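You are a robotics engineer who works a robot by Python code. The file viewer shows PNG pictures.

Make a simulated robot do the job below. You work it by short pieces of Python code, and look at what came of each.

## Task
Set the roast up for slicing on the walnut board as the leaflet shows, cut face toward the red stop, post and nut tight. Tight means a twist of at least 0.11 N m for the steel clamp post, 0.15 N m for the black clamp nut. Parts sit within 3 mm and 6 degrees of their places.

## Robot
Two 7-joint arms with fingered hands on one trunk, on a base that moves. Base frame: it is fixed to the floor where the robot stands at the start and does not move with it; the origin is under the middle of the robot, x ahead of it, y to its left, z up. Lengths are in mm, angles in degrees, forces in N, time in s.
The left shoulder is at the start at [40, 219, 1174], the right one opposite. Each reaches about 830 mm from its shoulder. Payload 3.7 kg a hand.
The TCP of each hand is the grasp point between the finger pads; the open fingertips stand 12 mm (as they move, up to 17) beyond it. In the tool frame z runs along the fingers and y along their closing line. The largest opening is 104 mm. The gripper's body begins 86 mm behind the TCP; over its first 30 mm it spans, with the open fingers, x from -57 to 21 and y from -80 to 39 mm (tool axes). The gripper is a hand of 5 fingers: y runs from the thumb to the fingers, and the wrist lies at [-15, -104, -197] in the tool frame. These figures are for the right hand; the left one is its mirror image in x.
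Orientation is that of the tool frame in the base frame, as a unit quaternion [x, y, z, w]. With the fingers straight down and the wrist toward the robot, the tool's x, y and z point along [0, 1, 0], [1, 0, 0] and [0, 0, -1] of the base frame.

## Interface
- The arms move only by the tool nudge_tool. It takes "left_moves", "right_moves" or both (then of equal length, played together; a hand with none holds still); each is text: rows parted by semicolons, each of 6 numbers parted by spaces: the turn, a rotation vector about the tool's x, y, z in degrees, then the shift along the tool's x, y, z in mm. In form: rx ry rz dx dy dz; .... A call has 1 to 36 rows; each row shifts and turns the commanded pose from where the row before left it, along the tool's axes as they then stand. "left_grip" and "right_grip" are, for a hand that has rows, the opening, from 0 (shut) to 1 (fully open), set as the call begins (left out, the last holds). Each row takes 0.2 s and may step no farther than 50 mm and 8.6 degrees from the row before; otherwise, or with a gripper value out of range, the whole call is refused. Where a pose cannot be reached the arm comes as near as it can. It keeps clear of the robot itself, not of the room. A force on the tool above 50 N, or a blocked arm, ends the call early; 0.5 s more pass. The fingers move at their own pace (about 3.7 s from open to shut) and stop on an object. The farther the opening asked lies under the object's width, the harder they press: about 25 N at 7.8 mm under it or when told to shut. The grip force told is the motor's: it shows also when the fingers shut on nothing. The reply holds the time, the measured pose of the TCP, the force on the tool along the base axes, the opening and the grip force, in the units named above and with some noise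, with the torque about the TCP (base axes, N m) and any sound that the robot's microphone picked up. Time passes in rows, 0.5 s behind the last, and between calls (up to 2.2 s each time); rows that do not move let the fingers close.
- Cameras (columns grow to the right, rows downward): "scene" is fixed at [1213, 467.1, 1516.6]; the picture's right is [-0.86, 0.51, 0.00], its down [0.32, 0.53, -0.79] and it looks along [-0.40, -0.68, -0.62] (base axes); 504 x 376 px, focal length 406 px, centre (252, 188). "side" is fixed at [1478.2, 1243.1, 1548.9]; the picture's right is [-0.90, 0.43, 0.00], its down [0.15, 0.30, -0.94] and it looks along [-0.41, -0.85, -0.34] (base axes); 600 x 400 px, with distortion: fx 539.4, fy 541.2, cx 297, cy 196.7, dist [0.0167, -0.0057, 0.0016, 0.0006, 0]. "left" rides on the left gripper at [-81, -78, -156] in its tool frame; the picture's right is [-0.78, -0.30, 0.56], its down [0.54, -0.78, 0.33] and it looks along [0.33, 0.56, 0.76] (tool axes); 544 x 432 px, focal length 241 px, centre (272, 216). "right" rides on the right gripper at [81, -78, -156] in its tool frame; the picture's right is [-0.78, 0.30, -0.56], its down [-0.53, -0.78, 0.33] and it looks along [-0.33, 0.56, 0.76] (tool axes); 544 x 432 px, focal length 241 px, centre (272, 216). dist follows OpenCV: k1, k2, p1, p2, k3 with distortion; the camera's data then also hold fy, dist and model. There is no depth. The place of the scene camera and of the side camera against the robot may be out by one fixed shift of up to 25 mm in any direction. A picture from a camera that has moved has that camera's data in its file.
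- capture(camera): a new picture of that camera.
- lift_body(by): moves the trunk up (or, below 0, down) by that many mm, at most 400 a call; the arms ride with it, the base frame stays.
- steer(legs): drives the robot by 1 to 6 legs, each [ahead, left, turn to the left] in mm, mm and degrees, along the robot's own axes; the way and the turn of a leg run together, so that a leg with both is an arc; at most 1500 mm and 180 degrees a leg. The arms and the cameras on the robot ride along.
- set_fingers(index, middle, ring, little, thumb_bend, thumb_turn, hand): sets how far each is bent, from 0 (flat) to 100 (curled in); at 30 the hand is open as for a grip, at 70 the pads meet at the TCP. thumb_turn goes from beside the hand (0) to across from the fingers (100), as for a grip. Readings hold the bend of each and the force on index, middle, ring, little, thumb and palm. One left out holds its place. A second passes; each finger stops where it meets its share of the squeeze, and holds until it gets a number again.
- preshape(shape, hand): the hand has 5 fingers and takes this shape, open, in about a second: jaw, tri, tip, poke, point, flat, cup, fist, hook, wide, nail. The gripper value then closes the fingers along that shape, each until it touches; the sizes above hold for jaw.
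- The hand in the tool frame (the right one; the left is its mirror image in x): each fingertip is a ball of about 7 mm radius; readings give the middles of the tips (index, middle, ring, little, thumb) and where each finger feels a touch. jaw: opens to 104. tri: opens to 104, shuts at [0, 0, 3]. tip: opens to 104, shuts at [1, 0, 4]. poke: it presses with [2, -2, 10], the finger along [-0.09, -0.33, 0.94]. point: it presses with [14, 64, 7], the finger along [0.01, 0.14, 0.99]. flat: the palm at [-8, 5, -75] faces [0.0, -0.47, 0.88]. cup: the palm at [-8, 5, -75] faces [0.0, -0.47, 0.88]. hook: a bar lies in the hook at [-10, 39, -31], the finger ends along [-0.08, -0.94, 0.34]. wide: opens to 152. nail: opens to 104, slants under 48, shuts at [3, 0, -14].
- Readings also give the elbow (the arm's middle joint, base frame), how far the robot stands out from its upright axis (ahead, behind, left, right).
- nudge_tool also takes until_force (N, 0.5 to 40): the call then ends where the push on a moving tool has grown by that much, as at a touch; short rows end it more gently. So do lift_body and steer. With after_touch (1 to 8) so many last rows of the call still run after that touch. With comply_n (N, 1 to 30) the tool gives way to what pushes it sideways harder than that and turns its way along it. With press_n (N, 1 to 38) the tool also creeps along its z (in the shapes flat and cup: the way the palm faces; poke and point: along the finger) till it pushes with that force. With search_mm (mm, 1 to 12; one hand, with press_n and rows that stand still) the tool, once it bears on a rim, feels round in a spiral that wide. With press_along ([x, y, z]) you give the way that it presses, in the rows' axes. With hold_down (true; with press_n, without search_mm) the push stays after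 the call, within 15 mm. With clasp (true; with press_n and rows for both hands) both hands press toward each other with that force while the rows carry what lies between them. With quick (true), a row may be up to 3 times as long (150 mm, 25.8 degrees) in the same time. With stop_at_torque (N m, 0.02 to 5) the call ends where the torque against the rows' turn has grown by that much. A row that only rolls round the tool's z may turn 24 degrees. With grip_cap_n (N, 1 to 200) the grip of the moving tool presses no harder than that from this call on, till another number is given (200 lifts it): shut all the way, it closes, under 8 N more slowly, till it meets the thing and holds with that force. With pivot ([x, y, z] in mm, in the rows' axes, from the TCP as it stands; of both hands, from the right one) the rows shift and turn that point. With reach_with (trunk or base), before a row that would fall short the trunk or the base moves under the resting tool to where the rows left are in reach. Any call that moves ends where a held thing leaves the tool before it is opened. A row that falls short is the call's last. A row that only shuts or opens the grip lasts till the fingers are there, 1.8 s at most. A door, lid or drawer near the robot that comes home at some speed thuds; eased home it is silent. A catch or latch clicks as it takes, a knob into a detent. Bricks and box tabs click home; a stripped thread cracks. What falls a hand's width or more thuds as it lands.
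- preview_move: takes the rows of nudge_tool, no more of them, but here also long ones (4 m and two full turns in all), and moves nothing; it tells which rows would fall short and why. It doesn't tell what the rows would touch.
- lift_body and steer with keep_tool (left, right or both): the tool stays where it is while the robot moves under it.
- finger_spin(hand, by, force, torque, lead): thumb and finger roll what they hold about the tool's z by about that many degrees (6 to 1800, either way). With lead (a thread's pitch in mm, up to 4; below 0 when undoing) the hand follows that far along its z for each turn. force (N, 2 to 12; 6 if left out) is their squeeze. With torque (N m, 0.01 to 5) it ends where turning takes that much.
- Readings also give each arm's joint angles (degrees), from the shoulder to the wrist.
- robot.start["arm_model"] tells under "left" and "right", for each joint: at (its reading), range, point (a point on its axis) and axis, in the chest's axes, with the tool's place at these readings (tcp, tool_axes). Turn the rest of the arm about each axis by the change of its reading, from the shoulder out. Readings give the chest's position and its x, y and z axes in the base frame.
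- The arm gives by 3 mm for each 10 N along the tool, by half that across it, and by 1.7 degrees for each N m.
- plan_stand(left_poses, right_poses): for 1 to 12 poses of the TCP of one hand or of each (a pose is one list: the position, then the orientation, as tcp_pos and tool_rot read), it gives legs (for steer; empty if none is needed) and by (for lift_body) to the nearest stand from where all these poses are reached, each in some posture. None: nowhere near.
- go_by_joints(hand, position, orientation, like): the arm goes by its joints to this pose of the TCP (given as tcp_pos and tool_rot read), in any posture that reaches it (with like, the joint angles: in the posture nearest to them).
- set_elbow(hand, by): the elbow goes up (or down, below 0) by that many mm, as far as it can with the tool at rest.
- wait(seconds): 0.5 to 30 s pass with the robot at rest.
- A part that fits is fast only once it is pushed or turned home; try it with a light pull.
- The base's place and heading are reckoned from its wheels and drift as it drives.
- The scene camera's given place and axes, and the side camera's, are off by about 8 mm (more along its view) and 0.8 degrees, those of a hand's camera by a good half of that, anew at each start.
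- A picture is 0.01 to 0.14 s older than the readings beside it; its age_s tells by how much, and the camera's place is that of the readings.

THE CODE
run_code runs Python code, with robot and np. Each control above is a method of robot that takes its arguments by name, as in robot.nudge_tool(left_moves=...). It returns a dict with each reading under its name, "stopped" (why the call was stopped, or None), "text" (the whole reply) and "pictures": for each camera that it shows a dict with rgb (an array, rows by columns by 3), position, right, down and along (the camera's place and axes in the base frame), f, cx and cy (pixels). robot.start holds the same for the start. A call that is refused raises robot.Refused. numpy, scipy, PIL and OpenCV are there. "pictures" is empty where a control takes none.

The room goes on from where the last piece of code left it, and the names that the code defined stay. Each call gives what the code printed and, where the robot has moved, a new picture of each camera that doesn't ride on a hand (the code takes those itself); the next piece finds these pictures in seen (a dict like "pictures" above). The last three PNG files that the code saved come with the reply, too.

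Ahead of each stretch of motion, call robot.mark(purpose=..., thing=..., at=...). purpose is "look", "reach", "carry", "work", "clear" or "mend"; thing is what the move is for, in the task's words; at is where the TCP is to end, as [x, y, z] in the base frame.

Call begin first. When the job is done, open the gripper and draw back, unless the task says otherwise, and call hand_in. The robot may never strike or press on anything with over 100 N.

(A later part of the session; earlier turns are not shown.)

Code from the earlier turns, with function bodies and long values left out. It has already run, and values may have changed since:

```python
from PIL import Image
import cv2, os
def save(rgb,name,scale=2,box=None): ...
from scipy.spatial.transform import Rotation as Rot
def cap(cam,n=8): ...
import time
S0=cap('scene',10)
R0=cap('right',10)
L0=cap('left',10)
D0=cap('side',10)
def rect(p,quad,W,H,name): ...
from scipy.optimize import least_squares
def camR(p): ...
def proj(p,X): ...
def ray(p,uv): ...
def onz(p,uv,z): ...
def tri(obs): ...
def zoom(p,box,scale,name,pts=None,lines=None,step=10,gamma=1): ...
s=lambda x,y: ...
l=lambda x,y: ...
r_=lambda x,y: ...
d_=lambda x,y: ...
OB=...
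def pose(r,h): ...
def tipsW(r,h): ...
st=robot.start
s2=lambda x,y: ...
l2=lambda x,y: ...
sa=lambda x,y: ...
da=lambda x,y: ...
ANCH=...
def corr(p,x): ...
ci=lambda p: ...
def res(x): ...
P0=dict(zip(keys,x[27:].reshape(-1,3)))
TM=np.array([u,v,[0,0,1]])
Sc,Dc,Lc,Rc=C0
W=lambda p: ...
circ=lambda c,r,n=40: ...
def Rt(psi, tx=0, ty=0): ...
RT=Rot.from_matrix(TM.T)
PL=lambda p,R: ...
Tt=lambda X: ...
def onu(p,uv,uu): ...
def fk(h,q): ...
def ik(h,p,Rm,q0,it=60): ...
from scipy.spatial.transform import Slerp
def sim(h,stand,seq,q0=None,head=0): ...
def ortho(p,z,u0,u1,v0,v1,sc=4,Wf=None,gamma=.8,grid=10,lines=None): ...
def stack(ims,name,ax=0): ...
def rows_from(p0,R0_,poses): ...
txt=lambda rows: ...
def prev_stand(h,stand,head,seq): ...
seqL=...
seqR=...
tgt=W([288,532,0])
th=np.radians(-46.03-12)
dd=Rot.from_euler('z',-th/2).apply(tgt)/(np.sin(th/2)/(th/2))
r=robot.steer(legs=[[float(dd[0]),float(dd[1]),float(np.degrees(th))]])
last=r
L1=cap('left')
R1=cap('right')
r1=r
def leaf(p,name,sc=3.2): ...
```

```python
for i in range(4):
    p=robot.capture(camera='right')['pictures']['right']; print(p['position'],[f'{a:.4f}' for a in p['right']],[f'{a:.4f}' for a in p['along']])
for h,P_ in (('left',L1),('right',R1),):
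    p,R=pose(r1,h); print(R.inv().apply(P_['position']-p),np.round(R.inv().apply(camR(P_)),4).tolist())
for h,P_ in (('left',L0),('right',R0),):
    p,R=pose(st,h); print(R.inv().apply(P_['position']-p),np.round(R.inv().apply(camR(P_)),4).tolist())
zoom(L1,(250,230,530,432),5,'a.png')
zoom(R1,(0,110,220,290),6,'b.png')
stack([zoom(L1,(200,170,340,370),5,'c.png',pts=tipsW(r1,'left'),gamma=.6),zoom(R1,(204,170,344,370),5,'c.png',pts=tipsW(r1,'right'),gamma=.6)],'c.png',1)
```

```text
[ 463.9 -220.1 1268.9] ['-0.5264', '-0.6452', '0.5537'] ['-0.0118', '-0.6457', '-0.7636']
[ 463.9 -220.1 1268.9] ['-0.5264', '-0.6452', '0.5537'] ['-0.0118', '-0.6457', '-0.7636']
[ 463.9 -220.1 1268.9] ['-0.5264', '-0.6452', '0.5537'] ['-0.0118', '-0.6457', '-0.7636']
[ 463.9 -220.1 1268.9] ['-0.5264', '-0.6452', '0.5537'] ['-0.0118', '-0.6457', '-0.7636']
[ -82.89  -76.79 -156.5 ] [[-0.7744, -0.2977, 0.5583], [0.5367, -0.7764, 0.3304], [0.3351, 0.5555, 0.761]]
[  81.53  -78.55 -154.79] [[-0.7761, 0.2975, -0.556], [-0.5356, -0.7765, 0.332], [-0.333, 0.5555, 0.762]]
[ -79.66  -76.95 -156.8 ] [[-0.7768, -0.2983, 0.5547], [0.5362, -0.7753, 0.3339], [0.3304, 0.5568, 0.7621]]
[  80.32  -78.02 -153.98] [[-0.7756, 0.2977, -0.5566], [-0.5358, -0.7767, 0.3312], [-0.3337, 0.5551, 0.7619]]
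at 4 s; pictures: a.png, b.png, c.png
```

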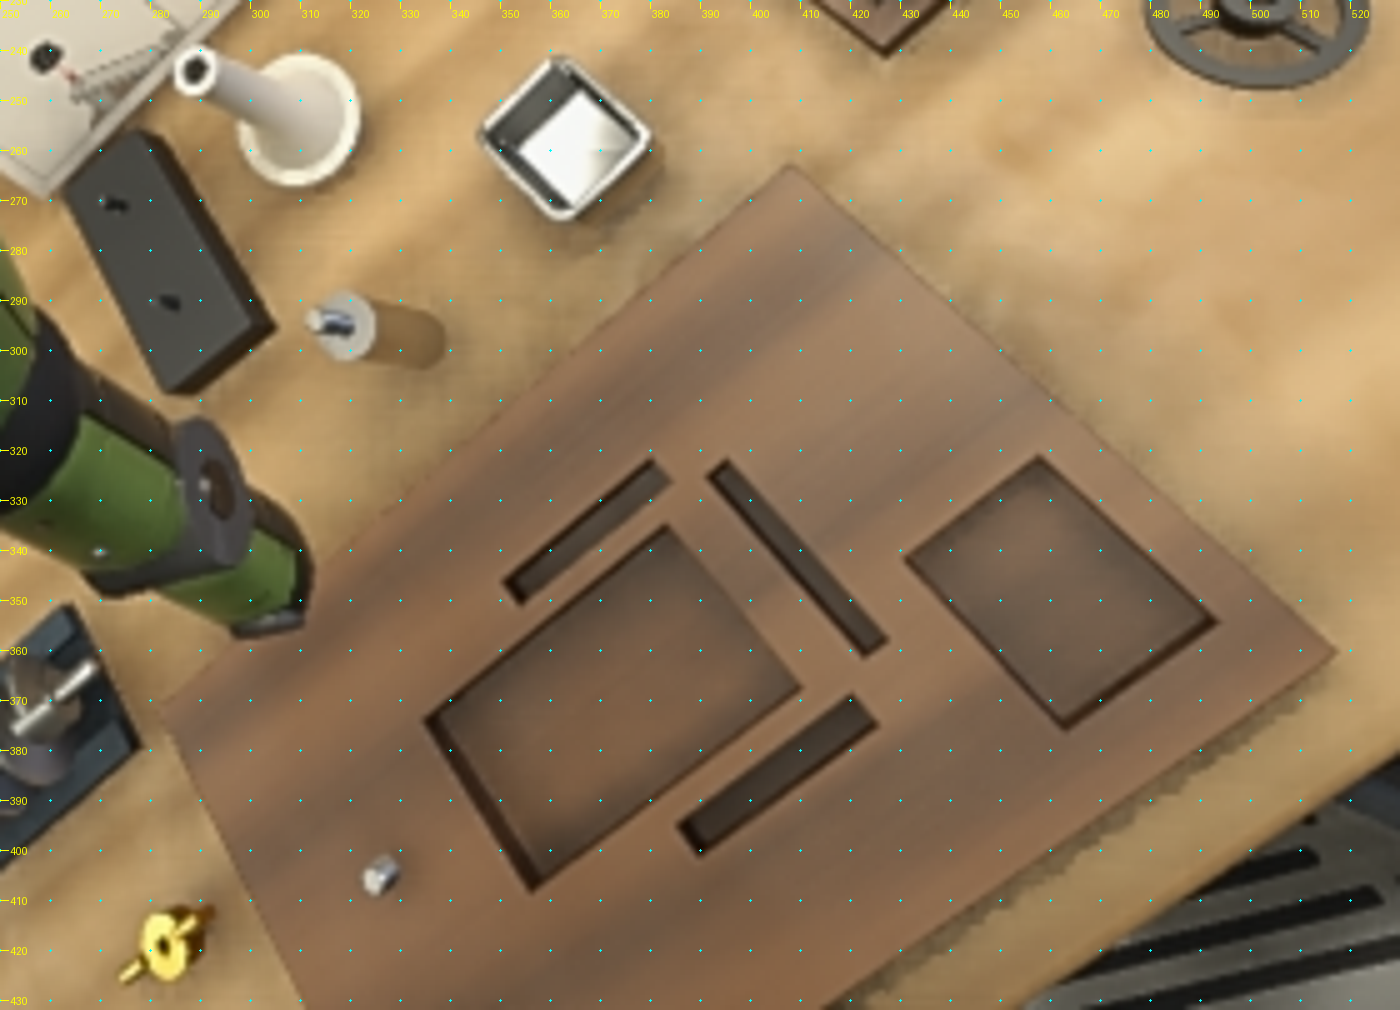

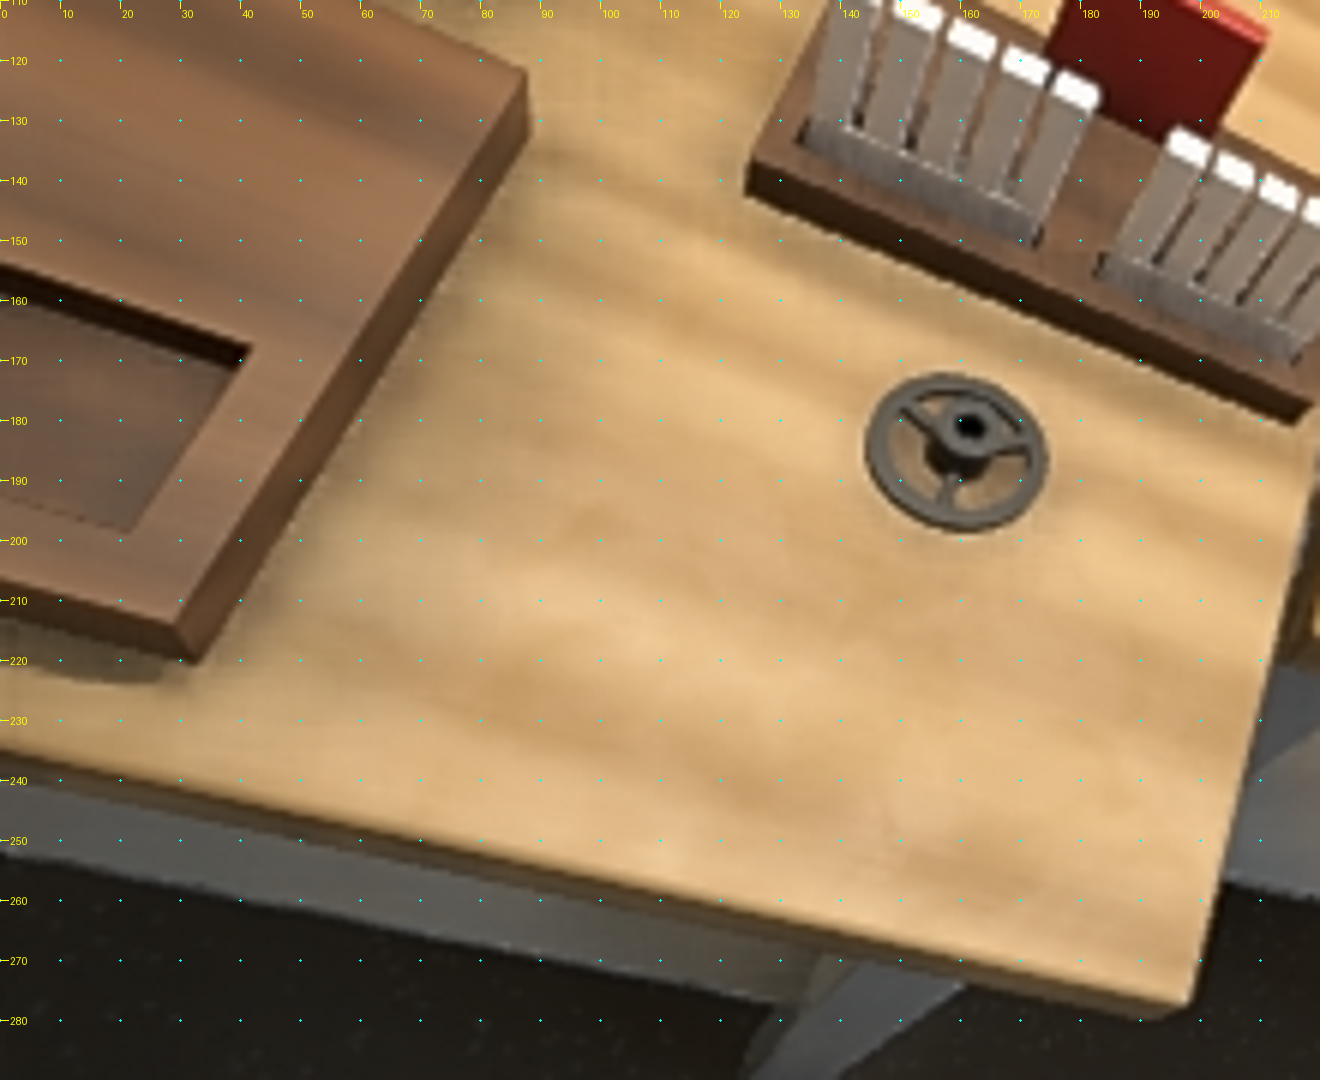

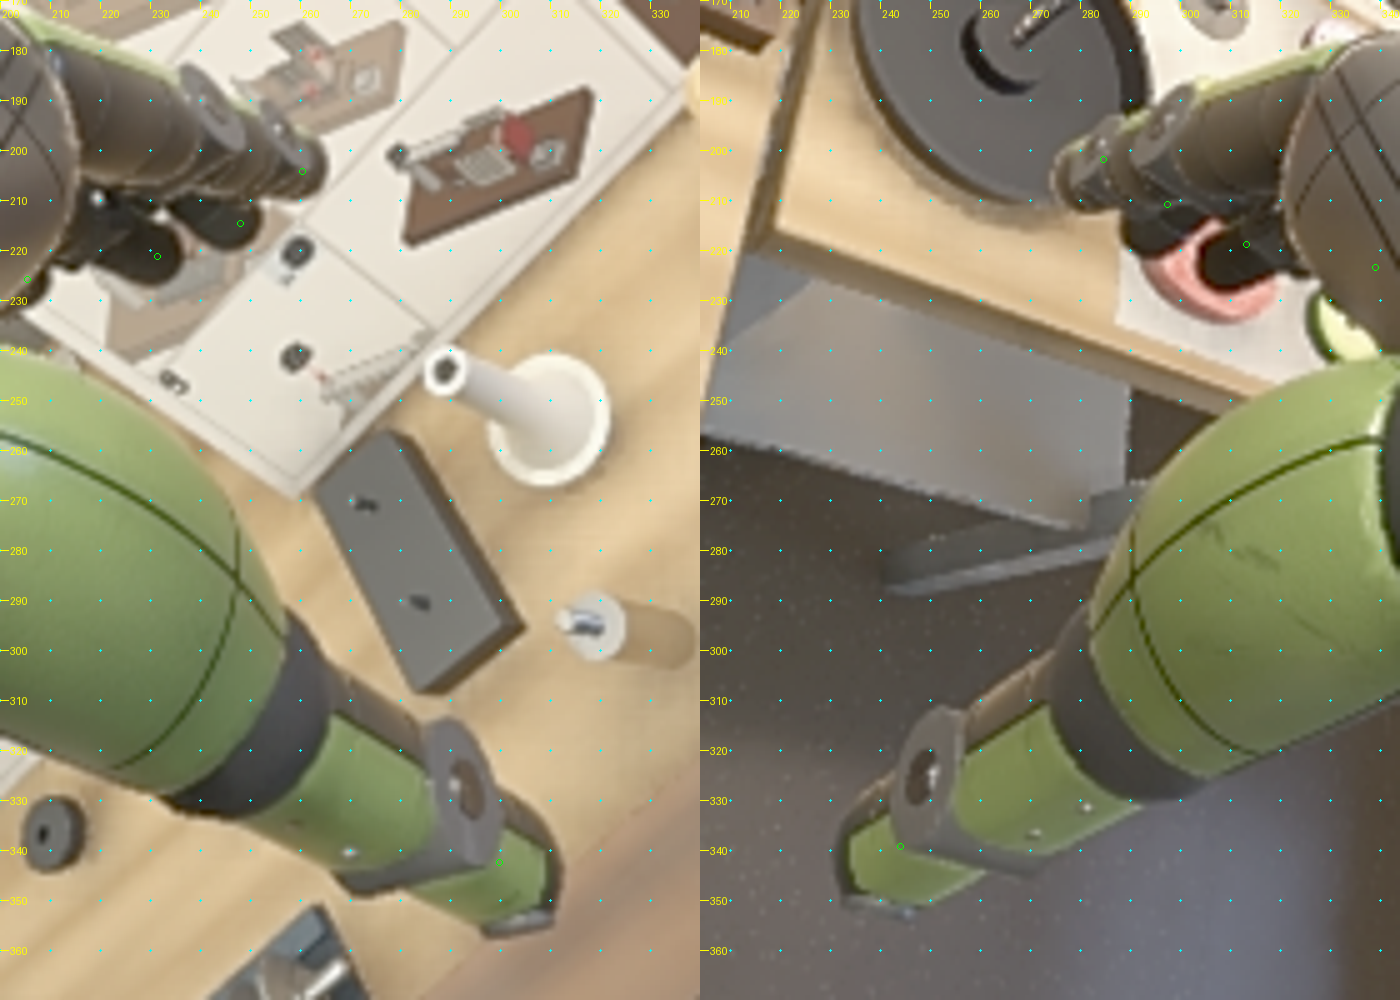

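```python
# everything from here on is in the table frame (u,v,z) = TM @ base
def toT(p):
    q=dict(p)
    for k in ['position','right','down','along']: q[k]=TM@p[k]
    q.pop('ims',None); return q
def poseT(r,h):
    p,R=pose(r,h); return TM@p,RT.inv()*R
V={}
def addview(n,p,cam,ep=1,r=None): V[n]=dict(p=toT(p),cam=cam,ep=ep,r=r)
addview('S',S0,'scene',0);addview('D',D0,'side',0);addview('L0',L0,'left',0,st);addview('R0',R0,'right',0,st);addview('L1',L1,'left',1,r1);addview('R1',R1,'right',1,r1)
PO={}
def ob(k,view,uv,sg=.5): PO.setdefault(k,{})[view]=(np.array(uv,float),sg)
for k,o in OB.items():
    if k in('cup1','cup2','cup3','c1a','c2b','roastface','red1','red2'): continue
    for p,uv in o: ob(k,['S','D','L0','R0'][ci(p)],uv,.6)
def obs(view,org,sc,d,sg=.4):
    for k,(a,b) in d.items(): ob(k,view,[org[0]+a/sc,org[1]+b/sc],sg)
obs('L1',(250,230),5,dict(A=(160,717),C=(1338,651),D=(790,163),stud=(376,881),wing=(163,946),funnel=(195,70),posttop=(315,321),pl1=(252,325),pl2=(165,393),lf3=(46,200)))
obs('L1',(330,120),6,dict(wheel=(1032,650),rackc=(581,713),rack2=(1116,245),rack3=(327,520),pusher=(95,400),t1=(556,557),t2=(600,517),t3=(644,478),t4=(690,437),t5=(736,394),t6=(846,293),t7=(895,249),t8=(944,204),t9=(994,158),t10=(1045,111),red1=(486,314),red2=(652,156)))
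obs('L1',(200,170),5,dict(nut=(43,834)))
ob('lf2','L1',[586/2,11/2],.7);ob('lf4','L1',[330+371/6,120+89/6])
obs('R1',(30,0),6,dict(wheel=(790,1086),rackc=(570,820),rack2=(1135,1064),rack3=(679,600),pusher=(672,238),t1=(682,643),t2=(737,671),t3=(791,698),t4=(845,724),t5=(896,749),t6=(1008,806),t7=(1054,830),t8=(1098,853),t9=(1143,875),t10=(1186,897),red1=(908,599),red2=(1086,697),lf4=(1121,623)))
obs('R1',(0,110),6,dict(D=(527,72),C=(176,626),Cb=(196,667),tablec=(1190,1003)))
PAR={}  # name -> value
PRI={}
def par(n,val,sg=None):
    PAR[n]=np.array(val,float)
    if sg is not None: PRI[n]=(np.array(val,float),np.array(sg,float))
par('m_scene',np.zeros(6),[6,6,10,.6,.6,.6]);par('m_side',np.zeros(6),[6,6,10,.6,.6,.6]);par('shift',np.zeros(3),[12]*3)
par('m_left',np.zeros(6),[3,3,4,.35,.35,.35]);par('m_right',np.zeros(6),[3,3,4,.35,.35,.35]);par('drift',np.zeros(3),[15,15,1.5])
def cam(n,P=None):
    P=P or PAR; w=V[n]; x=P['m_'+w['cam']]+P.get('n_'+n,0); q=corr(w['p'],x)
    if w['cam'] in('scene','side'): q['position']=q['position']+P['shift']
    if w['ep']==0:
        d=P['drift']; Rz=cv2.Rodrigues(np.array([0,0,np.radians(d[2])]))[0]; c=np.array([278,510,0])
        q['position']=Rz@(q['position']-c)+c+[d[0],d[1],0]
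        for k in['right','down','along']: q[k]=Rz@q[k]
    return q
ANC=[(['S','D'][ci(p)],uv,TM@X) for p,uv,X in ANCH]
EXTRA=[]
def allres(P,rep=False):
    C={n:cam(n,P) for n in V if n in USE}; e=[]
    for n in C:
        ks=[k for k in PO if n in PO[k] and 'p_'+k in P]
        if ks:
            d=(proj(C[n],np.array([P['p_'+k] for k in ks]))-np.array([PO[k][n][0] for k in ks]))
            e.append((d/np.array([PO[k][n][1] for k in ks])[:,None]).ravel())
            if rep: print(n,'pts rms',np.sqrt((d**2).mean()).round(2),[(k,x.round(1)) for k,x in zip(ks,d) if np.abs(x).max()>1.2])
    d=P['drift']; Rz=cv2.Rodrigues(np.array([0,0,np.radians(d[2])]))[0]; c=np.array([278,510,0])
    for n,uv,X in ANC: e.append((proj(C[n],Rz@(X-c)+c+[d[0],d[1],0])-uv)/1.2)
    for n,(m,sg) in PRI.items(): e.append(((P[n]-m)/sg).ravel())
    for f in EXTRA: e.append(f(P,C,rep))
    return np.concatenate(e)
def solve(rep=True):
    global COV
    for n in USE:
        if V[n]['cam'] in('left','right') and 'n_'+n not in PAR: par('n_'+n,np.zeros(6),NS)
    for k in PO:
        o=[(cam(n),uv) for n,(uv,_) in PO[k].items() if n in USE]
        if 'p_'+k not in PAR and len(o)>1: par('p_'+k,tri(o)[0])
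    ns=list(PAR); ix=np.cumsum([0]+[PAR[n].size for n in ns])
    un=lambda x:{n:x[ix[i]:ix[i+1]].reshape(PAR[n].shape) for i,n in enumerate(ns)}
    so=least_squares(lambda x:allres(un(x)),np.concatenate([PAR[n].ravel() for n in ns]),loss='soft_l1',x_scale='jac',max_nfev=15,ftol=1e-5)
    PAR.update(un(so.x)); COV=un(np.sqrt(np.diag(np.linalg.pinv(so.jac.T@so.jac))))
    if rep:
        allres(PAR,True)
        for n in ns:
            if not n.startswith('p_'): print(n,PAR[n].ravel(),'+-',COV[n].ravel() if not n.startswith('n_') else '')
NS=[.7,.7,.7,.1,.1,.1]; USE=list(V)
def flat(P,C,rep): z=np.array([P['p_'+k][2] for k in 'ABCD']); return (z-z.mean())/.3
EXTRA=[flat]
t=time.time();solve();print(time.time()-t)
for k in PO: print(k,PAR['p_'+k],COV['p_'+k])
```

```text
S pts rms 0.45 []
D pts rms 0.37 []
L0 pts rms 0.8 [('Cb', array([-1.6, -0.5])), ('rackc', array([ 1.7, -0.3])), ('pl1', array([-2.1,  0.2])), ('stuf_top', array([ 1.8, -1.4]))]
R0 pts rms 0.8 [('Cb', array([-0.8, -2.3])), ('wheel', array([0.5, 1.3])), ('nut', array([ 0.1, -2. ])), ('pusher', array([1.2, 1.2]))]
L1 pts rms 0.67 [('lf2', array([0.3, 4.7]))]
R1 pts rms 0.9 [('Cb', array([-5.3, -1.6]))]
m_scene [ -1.3    0.88 -14.55   0.05  -0.13   0.19] +- [ 4.73  4.85 10.97  0.23  0.26  0.25]
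m_side [  3.23   0.21 -16.67  -0.04   0.53  -0.75] +- [ 5.45  4.99 15.14  0.2   0.24  0.26]
shift [-0.03  2.54 -0.18] +- [7.19 9.66 7.04]
m_left [ 0.13  0.26  1.17  0.04 -0.02  0.39] +- [2.44 2.27 2.81 0.25 0.25 0.33]
m_right [ 0.19  0.71 -4.54 -0.02 -0.06  0.16] +- [2.13 2.68 2.97 0.24 0.22 0.29]
drift [-2.38 -7.64 -0.18] +- [3.96 4.01 0.34]
n_L0 [ 1.81  2.51 -4.14 -0.15  0.23  0.43] +- 
n_R0 [-0.04  1.72 -3.85  0.1  -0.03 -0.2 ] +- 
n_L1 [-0.23 -0.31  1.49  0.11 -0.04  0.13] +- 
n_R1 [ 0.18 -0.11 -0.62 -0.05 -0.02  0.41] +- 
0.9980931282043457
A [748.62 602.59 882.1 ] [3.88 3.71 3.43]
B [589.84 600.81 882.14] [3.75 3.73 3.42]
C [587.24 297.64 882.07] [2.91 2.26 3.41]
D [747.86 296.94 882.34] [3.1  2.45 3.43]
Cb [586.33 302.22 859.96] [ 7.14  5.67 14.97]
Bb [590.   600.28 857.72] [3.77 3.78 3.74]
stud [669.49 550.25 894.9 ] [3.5  3.29 3.58]
posttop [795.41 441.96 944.19] [3.41 2.82 3.48]
barhole [841.36 576.49 867.91] [4.2  3.72 4.07]
funnel [892.94 420.35 952.29] [3.95 2.94 3.57]
wheel [703.76 171.65 870.75] [2.91 2.43 3.85]
rackc [759.33 247.25 871.6 ] [3.27 2.36 4.15]
pl1 [835.18 486.29 876.04] [3.83 3.23 4.06]
pl2 [838.89 534.36 877.96] [3.97 3.46 3.95]
nut [917.17 747.08 872.34] [4.98 4.95 4.22]
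stuf_top [ 669.98  886.66 1083.1 ] [5.33 6.29 4.34]
stuf_b1 [628.18 839.33 858.18] [4.86 5.5  4.32]
ring [623.75 730.04 876.99] [4.35 4.98 4.36]
wing [692.9  652.97 868.1 ] [3.88 4.04 3.83]
tablec [560.56  67.35 853.04] [3.06 3.16 3.81]
lf1 [1110.6   546.98 1117.85] [5.71 4.5  3.42]
lf2 [1110.32  122.3  1117.21] [5.37 4.16 3.5 ]
lf3 [960.26 547.19 856.81] [4.79 3.87 4.35]
pusher [894.93 273.31 950.  ] [3.79 2.59 3.6 ]
rack2 [761.15  73.33 865.71] [3.33 3.16 4.62]
rack3 [853.12 247.5  868.19] [3.87 2.53 4.71]
t1 [776.45 231.76 937.47] [3.07 2.3  3.59]
t2 [776.36 218.18 937.44] [3.07 2.32 3.6 ]
t3 [776.37 204.68 937.1 ] [3.07 2.36 3.62]
t4 [776.33 190.8  937.13] [3.08 2.4  3.64]
t5 [776.43 177.   937.2 ] [3.08 2.44 3.65]
t6 [776.66 144.76 936.57] [3.12 2.6  3.71]
t7 [776.72 130.74 936.05] [3.15 2.69 3.75]
t8 [776.93 116.7  935.5 ] [3.18 2.81 3.8 ]
t9 [777.22 102.48 935.03] [3.2  2.89 3.84]
t10 [777.54  88.07 934.36] [3.24 3.   3.89]
red1 [839.75 187.73 927.17] [3.55 2.57 3.97]
red2 [839.21 131.58 927.37] [3.59 2.84 4.01]
lf4 [968.88 115.39 846.61] [5.72 3.49 5.94]
at 4 s; pictures: none, as the robot has not moved
```

```python
PO.pop('Cb');PAR.pop('p_Cb');PO['pl1'].pop('L0')
for c in('scene','side','left','right'): par('i_'+c,np.zeros(4),[2,3,3,3])  # f %, cx, cy, k1*100
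def cam(n,P=None):
    P=P or PAR; w=V[n]; x=P['m_'+w['cam']]+P.get('n_'+n,0); q=corr(w['p'],x); i=P['i_'+w['cam']]
    q['fy']=q.get('fy',q['f'])*(1+i[0]/100);q['f']=q['f']*(1+i[0]/100);q['cx']=q['cx']+i[1];q['cy']=q['cy']+i[2];q['dist']=q.get('dist',np.zeros(5))+[i[3]/100,0,0,0,0]
    if w['cam'] in('scene','side'): q['position']=q['position']+P['shift']
    if w['ep']==0:
        d=P['drift']; Rz=cv2.Rodrigues(np.array([0,0,np.radians(d[2])]))[0]; c=np.array([278,510,0])
        q['position']=Rz@(q['position']-c)+c+[d[0],d[1],0]
        for k in['right','down','along']: q[k]=Rz@q[k]
    return q
solve()
for k in PO: print(k,PAR['p_'+k],COV['p_'+k])
```

```text
S pts rms 0.43 [('posttop', array([-1.2, -0.1])), ('lf3', array([1.7, 0.2]))]
D pts rms 0.33 []
L0 pts rms 0.4 []
R0 pts rms 0.37 []
L1 pts rms 0.14 []
R1 pts rms 0.11 []
m_scene [ -0.81   1.28 -10.99   0.13  -0.39   0.57] +- [ 4.82  4.87 12.05  0.35  0.37  0.26]
m_side [ 3.87 -0.07 -2.8  -0.03  0.31 -0.37] +- [ 5.7   4.87 10.1   0.32  0.35  0.26]
shift [-4.15  6.98  1.  ] +- [ 7.11 11.02  6.98]
m_left [1.24 1.15 2.07 0.19 0.1  0.55] +- [2.82 2.2  3.59 0.21 0.27 0.23]
m_right [ 1.46 -1.29 -4.29 -0.07 -0.01 -0.02] +- [2.43 2.9  4.3  0.27 0.24 0.21]
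drift [ -7.3  -15.85   0.01] +- [3.97 3.16 0.2 ]
n_L0 [ 0.21  0.07 -0.12  0.01  0.03  0.1 ] +- 
n_R0 [-0.04 -0.1  -0.05  0.04 -0.01 -0.04] +- 
n_L1 [-0.12 -0.01  0.17  0.   -0.02 -0.06] +- 
n_R1 [ 0.13  0.01 -0.03 -0.05  0.01  0.04] +- 
i_scene [-0.75  1.34 -0.15 -0.71] +- [1.1  2.46 2.41 1.99]
i_side [-1.2   0.26  0.12 -0.56] +- [1.11 2.71 2.63 2.96]
i_left [ 0.28  1.    0.14 -0.32] +- [0.8  1.38 0.99 0.42]
i_right [-1.57 -0.29  0.44  0.07] +- [0.88 1.37 1.48 0.54]
A [747.49 602.03 883.68] [3.36 4.04 3.55]
B [587.55 600.64 883.69] [3.4  4.12 3.54]
C [586.12 297.07 883.62] [2.8  2.24 3.53]
D [748.24 297.61 883.63] [2.85 2.24 3.55]
Bb [587.83 600.53 859.06] [3.37 4.18 3.83]
stud [668.08 549.69 896.09] [3.02 3.56 3.64]
posttop [794.   441.19 946.65] [3.18 2.83 3.51]
barhole [839.58 577.07 871.09] [3.82 4.   4.16]
funnel [890.66 419.66 955.29] [3.83 2.83 3.57]
wheel [702.65 171.61 873.68] [2.81 2.44 3.9 ]
rackc [758.25 248.21 873.72] [2.99 2.28 4.05]
pl1 [833.95 485.59 879.42] [3.59 3.28 4.19]
pl2 [837.49 533.65 880.28] [3.68 3.61 4.07]
nut [916.71 746.2  873.76] [4.56 5.32 4.27]
stuf_top [ 663.15  887.85 1087.94] [4.54 6.32 3.15]
stuf_b1 [624.31 840.29 861.45] [4.02 6.09 4.22]
ring [621.12 728.53 876.88] [3.65 5.21 4.05]
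wing [692.04 652.07 868.57] [3.36 4.43 3.92]
tablec [560.88  64.28 851.78] [3.21 3.09 4.  ]
lf1 [1109.5   546.7  1123.51] [6.03 4.24 3.33]
lf2 [1111.88  119.02 1121.65] [6.12 3.58 3.2 ]
lf3 [959.37 546.1  858.61] [4.69 3.98 4.58]
pusher [891.26 274.64 955.02] [3.76 2.35 3.49]
rack2 [758.3   76.18 873.04] [3.15 3.32 4.75]
rack3 [848.56 249.   875.68] [3.67 2.39 4.48]
t1 [773.63 232.97 942.88] [2.95 2.22 3.51]
t2 [773.53 219.56 942.97] [2.95 2.25 3.53]
t3 [773.51 206.21 942.8 ] [2.95 2.3  3.55]
t4 [773.43 192.52 943.03] [2.96 2.36 3.58]
t5 [773.5  178.9  943.26] [2.96 2.42 3.59]
t6 [773.58 147.15 943.09] [2.98 2.61 3.65]
t7 [773.56 133.37 942.79] [2.99 2.7  3.68]
t8 [773.64 119.65 942.49] [3.01 2.81 3.72]
t9 [773.89 105.61 942.2 ] [3.03 2.92 3.75]
t10 [774.12  91.47 941.73] [3.05 3.04 3.8 ]
red1 [835.3  190.05 934.53] [3.4  2.47 3.81]
red2 [834.67 134.82 935.26] [3.43 2.81 3.92]
lf4 [960.07 120.17 858.75] [5.3  3.45 5.66]
at 4 s; pictures: none, as the robot has not moved
```

```python
from scipy.ndimage import map_coordinates, gaussian_filter
for c in('scene','side','left','right'): PRI['i_'+c]=(np.zeros(4),np.array([1.2,2,2,.7]))
def gn(f,x,it=8,c=1.5):
    for i in range(it):
        e=f(x); J=np.empty((len(e),len(x)))
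        for j in range(len(x)):
            y=x.copy();y[j]+=1e-3;J[:,j]=(f(y)-e)/1e-3
        d=np.zeros(len(x))
        for _ in range(6):
            w=1/np.sqrt(1+((e+J@d)/c)**2) if (i or _) else np.ones(len(e)); H=J.T@(J*w[:,None])+1e-9*np.eye(len(x)); d=-np.linalg.solve(H,J.T@(w*e))
        x=x+d
        if np.abs(d).max()<.02: break
    return x,np.linalg.inv(H)
def solve(rep=True):
    global COV
    for n in USE:
        if V[n]['cam'] in('left','right') and 'n_'+n not in PAR: par('n_'+n,np.zeros(6),NS)
    for k in PO:
        o=[(cam(n),uv) for n,(uv,_) in PO[k].items() if n in USE]
        if 'p_'+k not in PAR and len(o)>1: par('p_'+k,tri(o)[0])
    ns=list(PAR); ix=np.cumsum([0]+[PAR[n].size for n in ns])
    un=lambda x:{n:x[ix[i]:ix[i+1]].reshape(PAR[n].shape) for i,n in enumerate(ns)}
    x,C=gn(lambda x:allres(un(x)),np.concatenate([PAR[n].ravel() for n in ns]),5)
    PAR.update(un(x)); COV=un(np.sqrt(np.diag(C)))
    if rep:
        allres(PAR,True)
        for n in ns:
            if not n.startswith('p_'): print(n,PAR[n].ravel(),*(('+-',COV[n].ravel()) if n[:2] in('m_','bo','i_') else ()))
Rz=lambda a:np.array([[np.cos(np.radians(a)),-np.sin(np.radians(a)),0],[np.sin(np.radians(a)),np.cos(np.radians(a)),0],[0,0,1]])
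par('board',[667.3,449.5,883.6,0]); 
# outer hu,hv | recess cv,hu,hv | comb du,cv,hu,hv | stop cv,hu,hv | cup cu,cv,h
par('shape',[80,150, 10,25.5,52, 37,-20,4,32.5, -66,28.5,4, -40,-112,23.3],[1,1.5]+[5]*13)
def rectp(cu,cv,hu,hv,z=0): return np.array([[cu+hu,cv+hv,z],[cu-hu,cv+hv,z],[cu-hu,cv-hv,z],[cu+hu,cv-hv,z],[cu+hu,cv+hv,z]],float)
def B2T(X,P=None):
    b=(P or PAR)['board']; return np.asarray(X,float)@Rz(b[3]).T+b[:3]
def boardrects(P=None):
    s_=(P or PAR)['shape']
    return [B2T(q,P) for q in [rectp(0,0,s_[0],s_[1]),rectp(0,*s_[2:5]),rectp(*s_[5:9]),rectp(-s_[5],*s_[6:9]),rectp(0,*s_[9:12]),rectp(s_[12],s_[13],s_[14],s_[14])]]
def segs_of(polys): return np.array([[q[i],q[i+1]] for q in polys for i in range(len(q)-1)])
def handmask(camn):
    m=np.zeros((432,544),np.uint8)
    if camn in('left','right'):
        cv2.fillPoly(m,[np.array([[0,265],[165,163],[215,165],[272,195],[285,250],[300,290],[320,340],[312,364],[255,350],[180,315],[115,405],[112,432],[0,432]])],1)
        if camn=='right': m=m[:,::-1]
    return m
def measure(c,segs,rng=2.5,mask=None,pol=None,sp=3,thr=6,end=2):
    im=c['rgb'].astype(float); H,Wd=im.shape[:2]; out=[]; ts=np.arange(-rng-1,rng+1.01,.25)
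    for i,(a,b) in enumerate(segs):
        Ls=np.linspace(0,1,400); X=a+Ls[:,None]*(b-a); ok=((X-c['position'])@c['along'])>0.45*np.linalg.norm(X-c['position'],axis=1)
        if ok.sum()<10: continue
        Ls=Ls[ok]; uv=proj(c,X[ok]); sl=np.r_[0,np.cumsum(np.linalg.norm(np.diff(uv,axis=0),axis=1))]
        if sl[-1]<2*end+.3: continue
        nS=max(1,int((sl[-1]-2*end)/sp)); tg=(uv[-1]-uv[0]);tg/=np.linalg.norm(tg);n=np.array([-tg[1],tg[0]])
        for s0 in end+(np.arange(nS)+.5)*(sl[-1]-2*end)/nS:
            t=np.interp(s0,sl,Ls); q=proj(c,a+t*(b-a))
            if not(4<q[0]<Wd-4 and 4<q[1]<H-4): continue
            if mask is not None and mask.shape==(H,Wd) and mask[int(q[1]),int(q[0])]: continue
            G=q+ts[:,None,None]*n+np.linspace(-1,1,5)[None,:,None]*min(sp/2,sl[-1]/2)*tg-.5
            pr=np.stack([map_coordinates(im[...,k],[G[...,1],G[...,0]],order=1).mean(1) for k in range(3)],-1)
            g=pr[6:]-pr[:-6]; tt=ts[3:-3]; gm=np.linalg.norm(g,axis=1)/1.732
            if pol is not None and pol[i]: gm=np.maximum(0,g.mean(1)*pol[i])
            pk=[j for j in range(1,len(gm)-1) if gm[j]>=gm[j-1] and gm[j]>gm[j+1] and gm[j]>thr]
            if not pk: continue
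            j=max(pk,key=lambda j:gm[j]*np.exp(-.5*(tt[j]/rng)**2))
            lo=hi=j
            while lo>0 and gm[j]*.6<gm[lo-1]<=gm[lo]+1e-6: lo-=1
            while hi<len(gm)-1 and gm[j]*.6<gm[hi+1]<=gm[hi]+1e-6: hi+=1
            w=gm[lo:hi+1]-.6*gm[j]; o=(tt[lo:hi+1]*w).sum()/w.sum()
            out.append([i,t,*(q+o*n),*n])
    return np.array(out).reshape(-1,6)
def eres(c,segs,M):
    i=M[:,0].astype(int); X=segs[i,0]+M[:,1:2]*(segs[i,1]-segs[i,0]); return ((proj(c,X)-M[:,2:4])*M[:,4:6]).sum(1)
EM={}
def boardmeasure(n,rng=2.,skip=()):
    sg=segs_of(boardrects()); pol=[0]*4+[1]*20
    M=measure(cam(n),sg,rng,V[n].get('mask',handmask(V[n]['cam'])),pol)
    skip=V[n].setdefault('skip',skip); M=M[~np.isin(M[:,0]//4,skip)]
    EM[n]=M
def boardres(P,C,rep):
    sg=segs_of(boardrects(P)); e=[]
    for n,M in EM.items():
        if n in C and len(M):
            d=eres(C[n],sg,M); cnt=np.bincount(M[:,0].astype(int))[M[:,0].astype(int)]; e.append(d/(.3*np.sqrt(np.maximum(1,cnt/3))))
            if rep: print(n,'edges',len(d),'rms',d.std().round(2),'med',np.median(abs(d)).round(2))
    e.append(((np.array([P['p_'+k] for k in 'ABCD'])-sg[:4,0])/.5).ravel())
    z=np.array([P['p_t%d'%i][2] for i in range(1,11)]); e.append((z-z.mean())/.2)
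    return np.concatenate(e)
EXTRA=[boardres]
for rg in (3,2,1.2):
    for n in USE: boardmeasure(n,rg)
    solve(rg==1.2)
I=lambda X:X
stack([ortho(cam(n),892.5,765,840,305,380,6,I) for n in('L1','R1','S')],'a.png',1)
```

```text
S pts rms 0.42 [('posttop', array([-1.3, -0.2])), ('lf3', array([1.7, 0.3]))]
D pts rms 0.39 [('A', array([-0.4, -1.4]))]
L0 pts rms 0.44 []
R0 pts rms 0.37 []
L1 pts rms 0.19 []
R1 pts rms 0.13 []
S edges 157 rms 0.17 med 0.1
D edges 87 rms 0.31 med 0.17
L0 edges 236 rms 0.19 med 0.11
R0 edges 204 rms 0.2 med 0.1
L1 edges 335 rms 0.26 med 0.17
R1 edges 102 rms 0.17 med 0.13
m_scene [-2.01  0.65 -4.76  0.32 -0.67  0.62] +- [4.53 4.45 7.81 0.25 0.27 0.17]
m_side [ 5.06  0.39 -0.43  0.11  0.08 -0.26] +- [4.85 4.52 8.93 0.23 0.26 0.16]
shift [-14.22   3.5    0.74]
m_left [4.11 0.99 1.44 0.11 0.19 0.36] +- [2.45 1.69 2.77 0.17 0.2  0.17]
m_right [ 0.9  -3.01 -4.19 -0.08  0.03 -0.27] +- [1.82 2.53 2.85 0.22 0.2  0.17]
drift [ -7.   -16.35   0.15]
n_L0 [ 0.39 -0.08 -0.15 -0.    0.01  0.06]
n_R0 [-0.08 -0.37 -0.25  0.06 -0.03  0.  ]
n_L1 [-0.2   0.14  0.2   0.01  0.01 -0.03]
n_R1 [ 0.13  0.22  0.14 -0.07  0.03 -0.02]
i_scene [-0.06  0.85  0.35  0.03] +- [0.72 1.61 1.68 0.65]
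i_side [0.12 0.12 0.34 0.01] +- [0.71 1.85 1.87 0.7 ]
i_left [-0.05  1.26 -0.36 -0.04] +- [0.53 0.86 0.63 0.2 ]
i_right [-1.31 -0.59  0.36 -0.02] +- [0.61 0.92 0.96 0.29]
board [664.39 445.08 889.     0.11] +- [2.32 1.97 2.16 0.21]
shape [  79.9   150.16    9.72   25.75   52.66   37.17  -20.22    4.32   32.47  -66.03   28.67    4.43  -40.48 -112.32   23.91]
at 4 s; pictures: a.png
```

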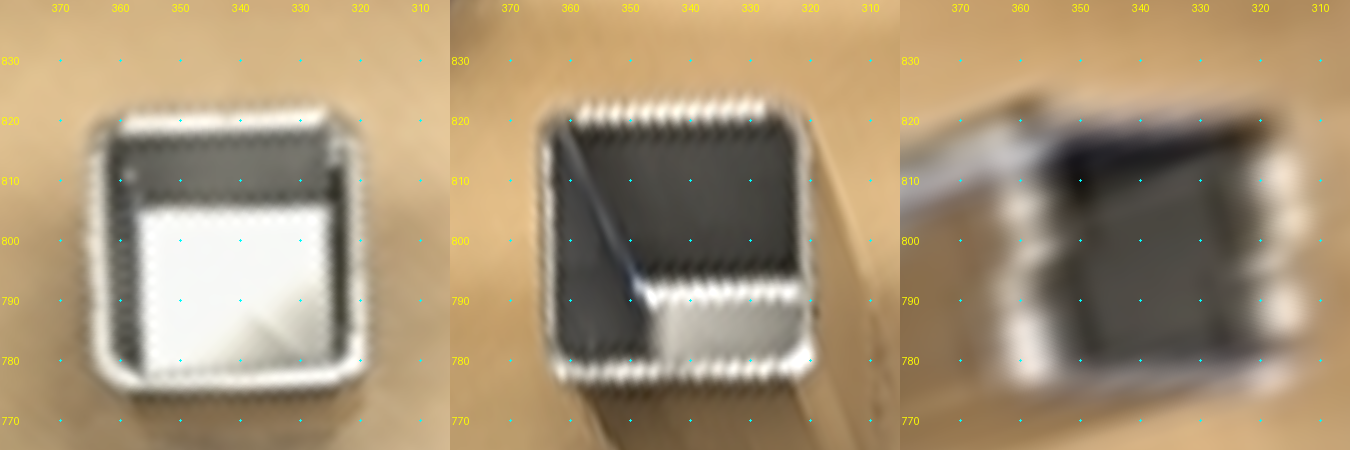

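```python
from scipy.ndimage import gaussian_filter1d
LOG=[]
def psi_of(R):
    y=R.apply([0,1,0]); ps=np.degrees(np.arctan2(y[1],y[0])); return np.r_[ps,(Rt(ps).inv()*R).as_rotvec(degrees=True)[:2]]
CMD={h:poseT(last,h) for h in('left','right')}
def show(r,hs=('left','right')):
    print('t',r['time'],'stopped',r['stopped'],'chest z',r['chest position'][2],{k:v for k,v in r.items() if k not in st})
    for h in hs:
        p,R=poseT(r,h); print(h,p,psi_of(R),'cmd',CMD[h][0],psi_of(CMD[h][1]),'\n   F',TM@r[h+'_contact_force'],'T',TM@r[h+'_torque'],'w',r[h+'_grip_width'],'g',r[h+'_grasp_force'],r[h+'_finger forces'],'\n   q',r[h+'_joint angles'],'elb',(TM@r[h+'_elbow']).round())
def done(r,hs):
    global last; last=r; LOG.append((r,{h:CMD[h] for h in CMD})); show(r,hs); return r
def path(start,wps,vel=200,w=36,n=None,blend=15):
    ps=[start]+[(np.array(p,float),R) for p,R in wps]; Ts=[0]
    for a,b in zip(ps,ps[1:]): Ts.append(Ts[-1]+max(np.linalg.norm(b[0]-a[0])/vel,np.degrees((a[1].inv()*b[1]).magnitude())/w,1e-3))
    tt=np.linspace(0,Ts[-1],600); X=np.stack([np.interp(tt,Ts,[p[0][k] for p in ps]) for k in range(3)],1)
    if len(ps)>2 and blend:
        sg=min(100,blend/vel/(tt[1])); Xp=np.vstack([2*X[0]-X[:0:-1],X,2*X[-1]-X[-2::-1]]); X=gaussian_filter1d(Xp,sg,axis=0)[599:1199]
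    sl=Slerp(Ts,Rot.concatenate([p[1] for p in ps])); n=n or (int(np.ceil(Ts[-1]/.2+1.3)) if Ts[-1]>.08 else 1)
    sp=np.ones(n)
    if n>2: sp[0]=.5;sp[-1]=.4
    if n>5: sp[-2]=.8
    s_=np.minimum(np.cumsum(sp)/sp.sum()*Ts[-1],Ts[-1])
    return [(np.array([np.interp(t,tt,X[:,k]) for k in range(3)]),sl(t)) for t in s_]
def mk(purpose,thing,p): robot.mark(purpose=purpose,thing=thing,at=[round(float(a),1) for a in W(p)])
def go(left=None,right=None,vel=200,w=36,hold=0,blend=15,n=None,check=True,**kw):
    mv={h:x for h,x in(('left',left),('right',right)) if x is not None}
    n=n or max(len(path(CMD[h],x,vel,w)) for h,x in mv.items()); rows={}
    for h,x in mv.items(): rows[h]=np.vstack([rows_from(*CMD[h],path(CMD[h],x,vel,w,n,blend)),np.zeros((hold,6))])
    a={h+'_moves':txt(x) for h,x in rows.items()}
    if check:
        pv=robot.preview_move(**a)
        if 'every row is in reach' not in pv['text']: raise Exception(pv['text'])
    r=robot.nudge_tool(**a,**kw)
    for h,x in mv.items(): CMD[h]=(np.array(x[-1][0],float),x[-1][1])
    done(r,list(mv))
    if r['stopped'] or 'press_n' in kw or 'comply_n' in kw:
        for h in mv: CMD[h]=poseT(r,h)
    return r
def snap(h,name,n=6):
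    addview(name,cap(h,n),h,1 if h in('left','right') else 0,last); return V[name]['p']
mk('reach','steel cup',[797,341,885])
done(robot.preshape(shape='tri',hand='right'),['right']); print(last['right_fingertips'])
r=go(left=[([820,650,1100],Rt(-80))],right=[([690,240,1040],Rt(-4))])
print(r['pictures'].keys())
snap('left','L2');snap('right','R2')
for n,f in(('L2','l.png'),('R2','r.png')): zoom(cam(n),(0,0,544,432),2,f,lines=boardrects(),step=50)
```

```text
t 4.9 stopped None chest z 1174.1 {}
right [ 534.32   81.9  1113.5 ] [-14.17   0.08   0.14] cmd [ 536.55   83.22 1113.8 ] [-14.17   0.08   0.14] 
   F [0.2  0.78 0.1 ] T [ 0.03  0.01 -0.03] w 102.0 g 0.0 [0.0, 0.0, 0.1, 0.0, 0.1, 0.1] 
   q [73.1, 92.7, -40.5, 131.2, -91.2, 85.3, -140.4] elb [ 187.  -19. 1190.]
[[9.6, 58.1, 2.8], [-9.3, 58.7, 3.5], [-25.1, -7.8, -50.0], [-37.3, -9.2, -56.5], [0.0, -59.1, 2.2]]
t 8.2 stopped None chest z 1172.7 {"left joints allow a turn about the tool's z of": [90.0, -220.0], "right joints allow a turn about the tool's z of": [320.0, -30.0]}
left [ 822.23  650.75 1102.2 ] [-79.86   0.18   0.18] cmd [ 820.  650. 1100.] [-80.   0.   0.] 
   F [0.49 0.5  0.3 ] T [-0.05  0.01  0.01] w 103.7 g 0.0 [0.0, 0.0, 0.1, 0.0, 0.0, 0.0] 
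   q [87.1, 58.0, -61.5, 88.3, 108.4, -85.1, -32.5] elb [ 612.  924. 1175.]
right [ 687.36  242.87 1043.5 ] [-4.09  0.11  0.04] cmd [ 690.  240. 1040.] [-4.  0.  0.] 
   F [-0.61 -1.35  0.1 ] T [ 0.02  0.01 -0.01] w 102.0 g 0.0 [0.0, 0.1, 0.0, 0.0, 0.0, 0.0] 
   q [73.2, 47.4, -55.3, 122.7, -120.1, 94.6, -126.1] elb [ 424.   21. 1118.]
dict_keys([])
at 8 s; pictures: scene, side, l.png, r.png
```

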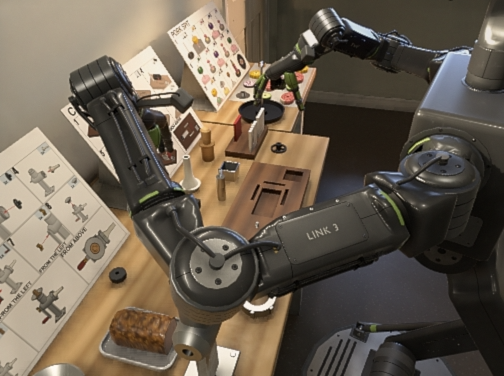

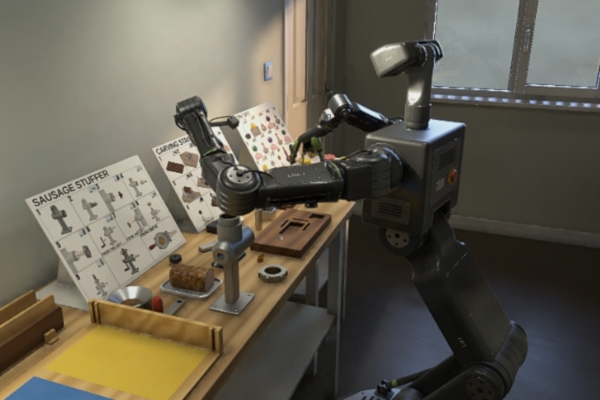

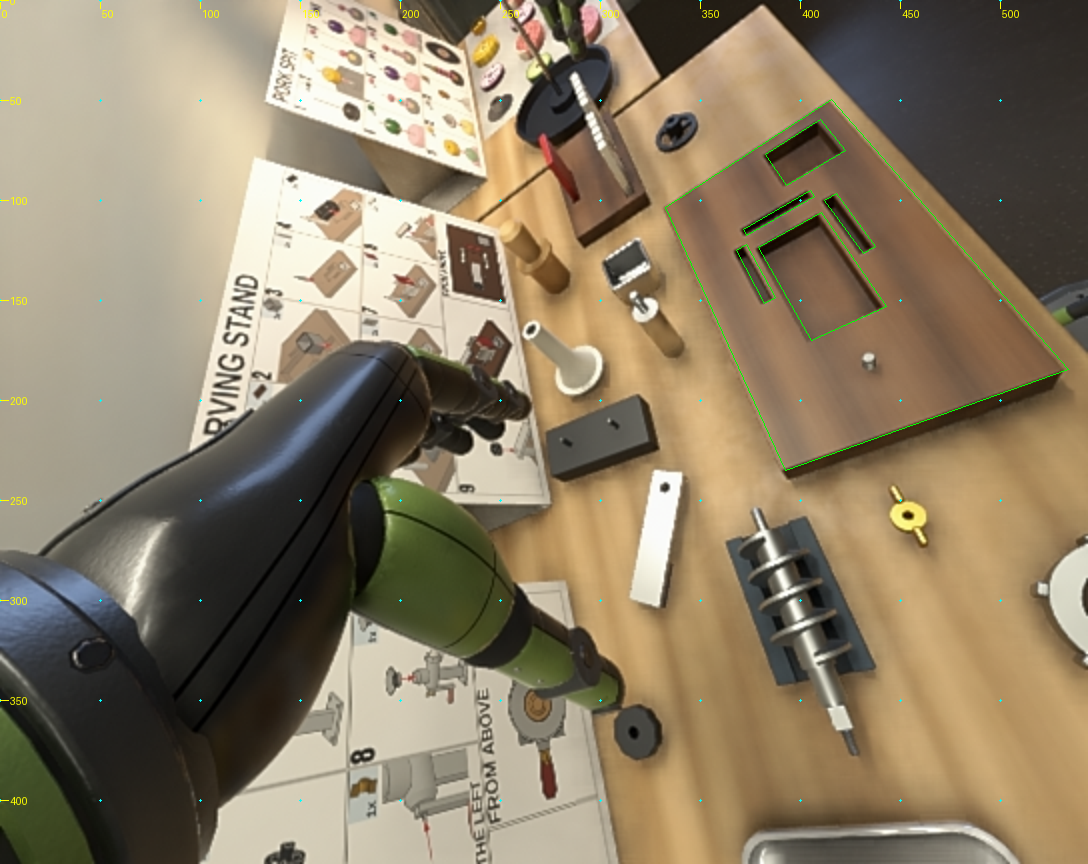

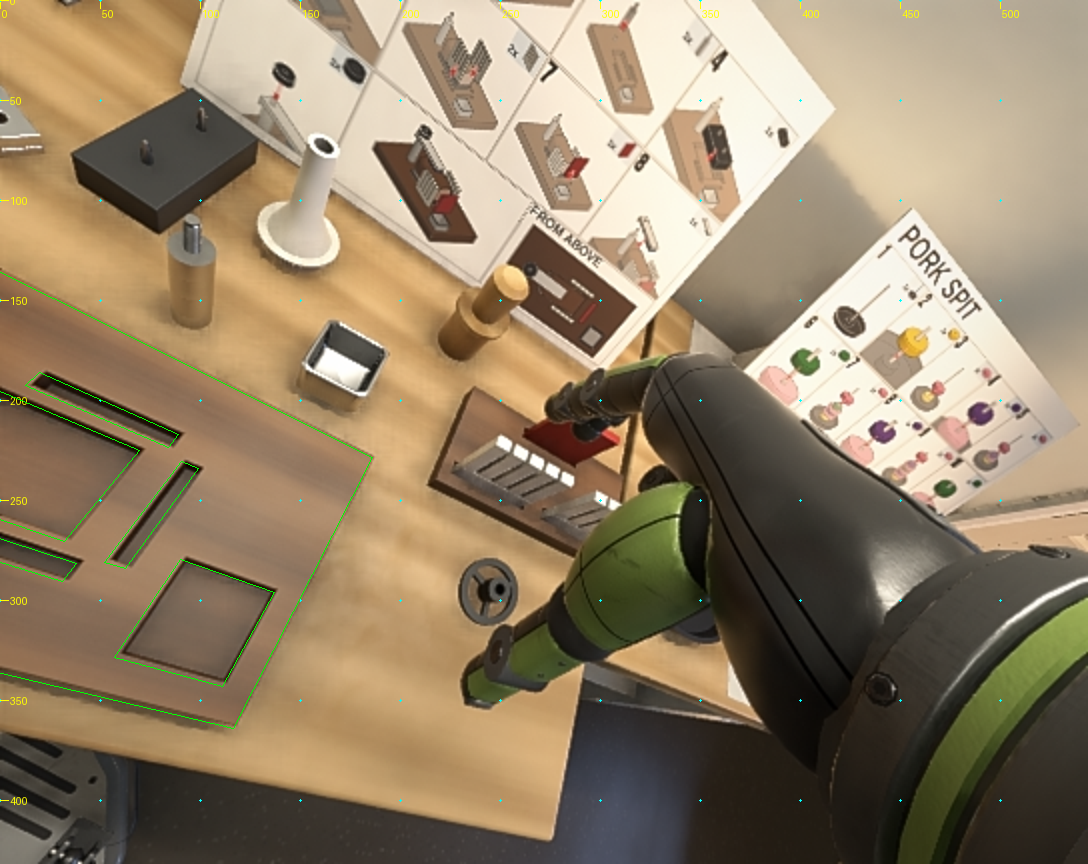

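```python
MR=np.array([[-0.7758,0.2977,-0.5563],[-0.5360,-0.7763,0.3318],[-0.3331,0.5557,0.7618]]); U_,_,Vt_=np.linalg.svd(MR); MR=U_@Vt_
ML=np.diag([-1,1,1])@MR@np.diag([-1,1,1])
MNT={'right':(np.array([81,-78,-156.]),MR),'left':(np.array([-81,-78,-156.]),ML)}
def tcpv(n):
    w=V[n];o,M=MNT[w['cam']]; R=camR(w['p']).T@M; return w['p']['position']-R@o,Rot.from_matrix(R)
def fkT(r,h):
    t,R,pts,_=fk(h,r[h+'_joint angles']); A=np.array(r['chest axes']).T; c=np.array(r['chest position']); return TM@(c+A@t),Rot.from_matrix(TM@A@R),(pts@A.T+c)@TM.T
for n in['L0','L1','L2','R0','R1','R2']:
    p,R=tcpv(n); q,Q=poseT(V[n]['r'],V[n]['cam']); f,F,_=fkT(V[n]['r'],V[n]['cam']); print(n,p,psi_of(R),'| read-cam',q-p,psi_of(Q)-psi_of(R),'| fk-cam',f-p,psi_of(F)-psi_of(R))
zoom(cam('L2'),(230,0,460,200),5,'a.png')
zoom(cam('L2'),(255,170,475,390),5,'b.png')
zoom(cam('R2'),(20,30,320,310),4,'c.png')
```

```text
L0 [ 351.96  344.92 1179.67] [46.12  0.03 -0.06] | read-cam [-0.29 -1.52 -0.67] [0.08 0.05 0.14] | fk-cam [-2.97 -0.46 -0.19] [-0.  0.  0.]
L1 [ 752.6   377.81 1179.8 ] [-13.94   0.14   0.07] | read-cam [-0.8   1.72 -0.7 ] [-0.01 -0.   -0.15] | fk-cam [-0.44  3.52  0.21] [-0.01 -0.04 -0.1 ]
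L2 [ 822.11  648.9  1103.91] [-79.8   -0.03   0.05] | read-cam [ 0.12  1.85 -1.71] [-0.06  0.21  0.13] | fk-cam [-0.16  3.93 -1.33] [-0.06 -0.02 -0.03]
R0 [ 500.47    8.09 1111.98] [46.01  0.11  0.05] | read-cam [-0.48  0.64  2.02] [ 0.02 -0.03  0.03] | fk-cam [-3.86  2.07  2.83] [ 0.   -0.11 -0.03]
R1 [ 536.13   83.91 1112.56] [-14.19   0.08   0.16] | read-cam [ 0.43 -0.7   1.24] [ 0.02 -0.   -0.02] | fk-cam [-0.66  2.6   3.06] [ 0.15 -0.01 -0.16]
R2 [ 688.55  242.86 1041.13] [-4.19  0.06 -0.01] | read-cam [-1.19  0.01  2.37] [0.1  0.04 0.05] | fk-cam [-1.59  2.67  3.08] [ 0.05  0.03 -0.11]
at 8 s; pictures: a.png, b.png, c.png
```

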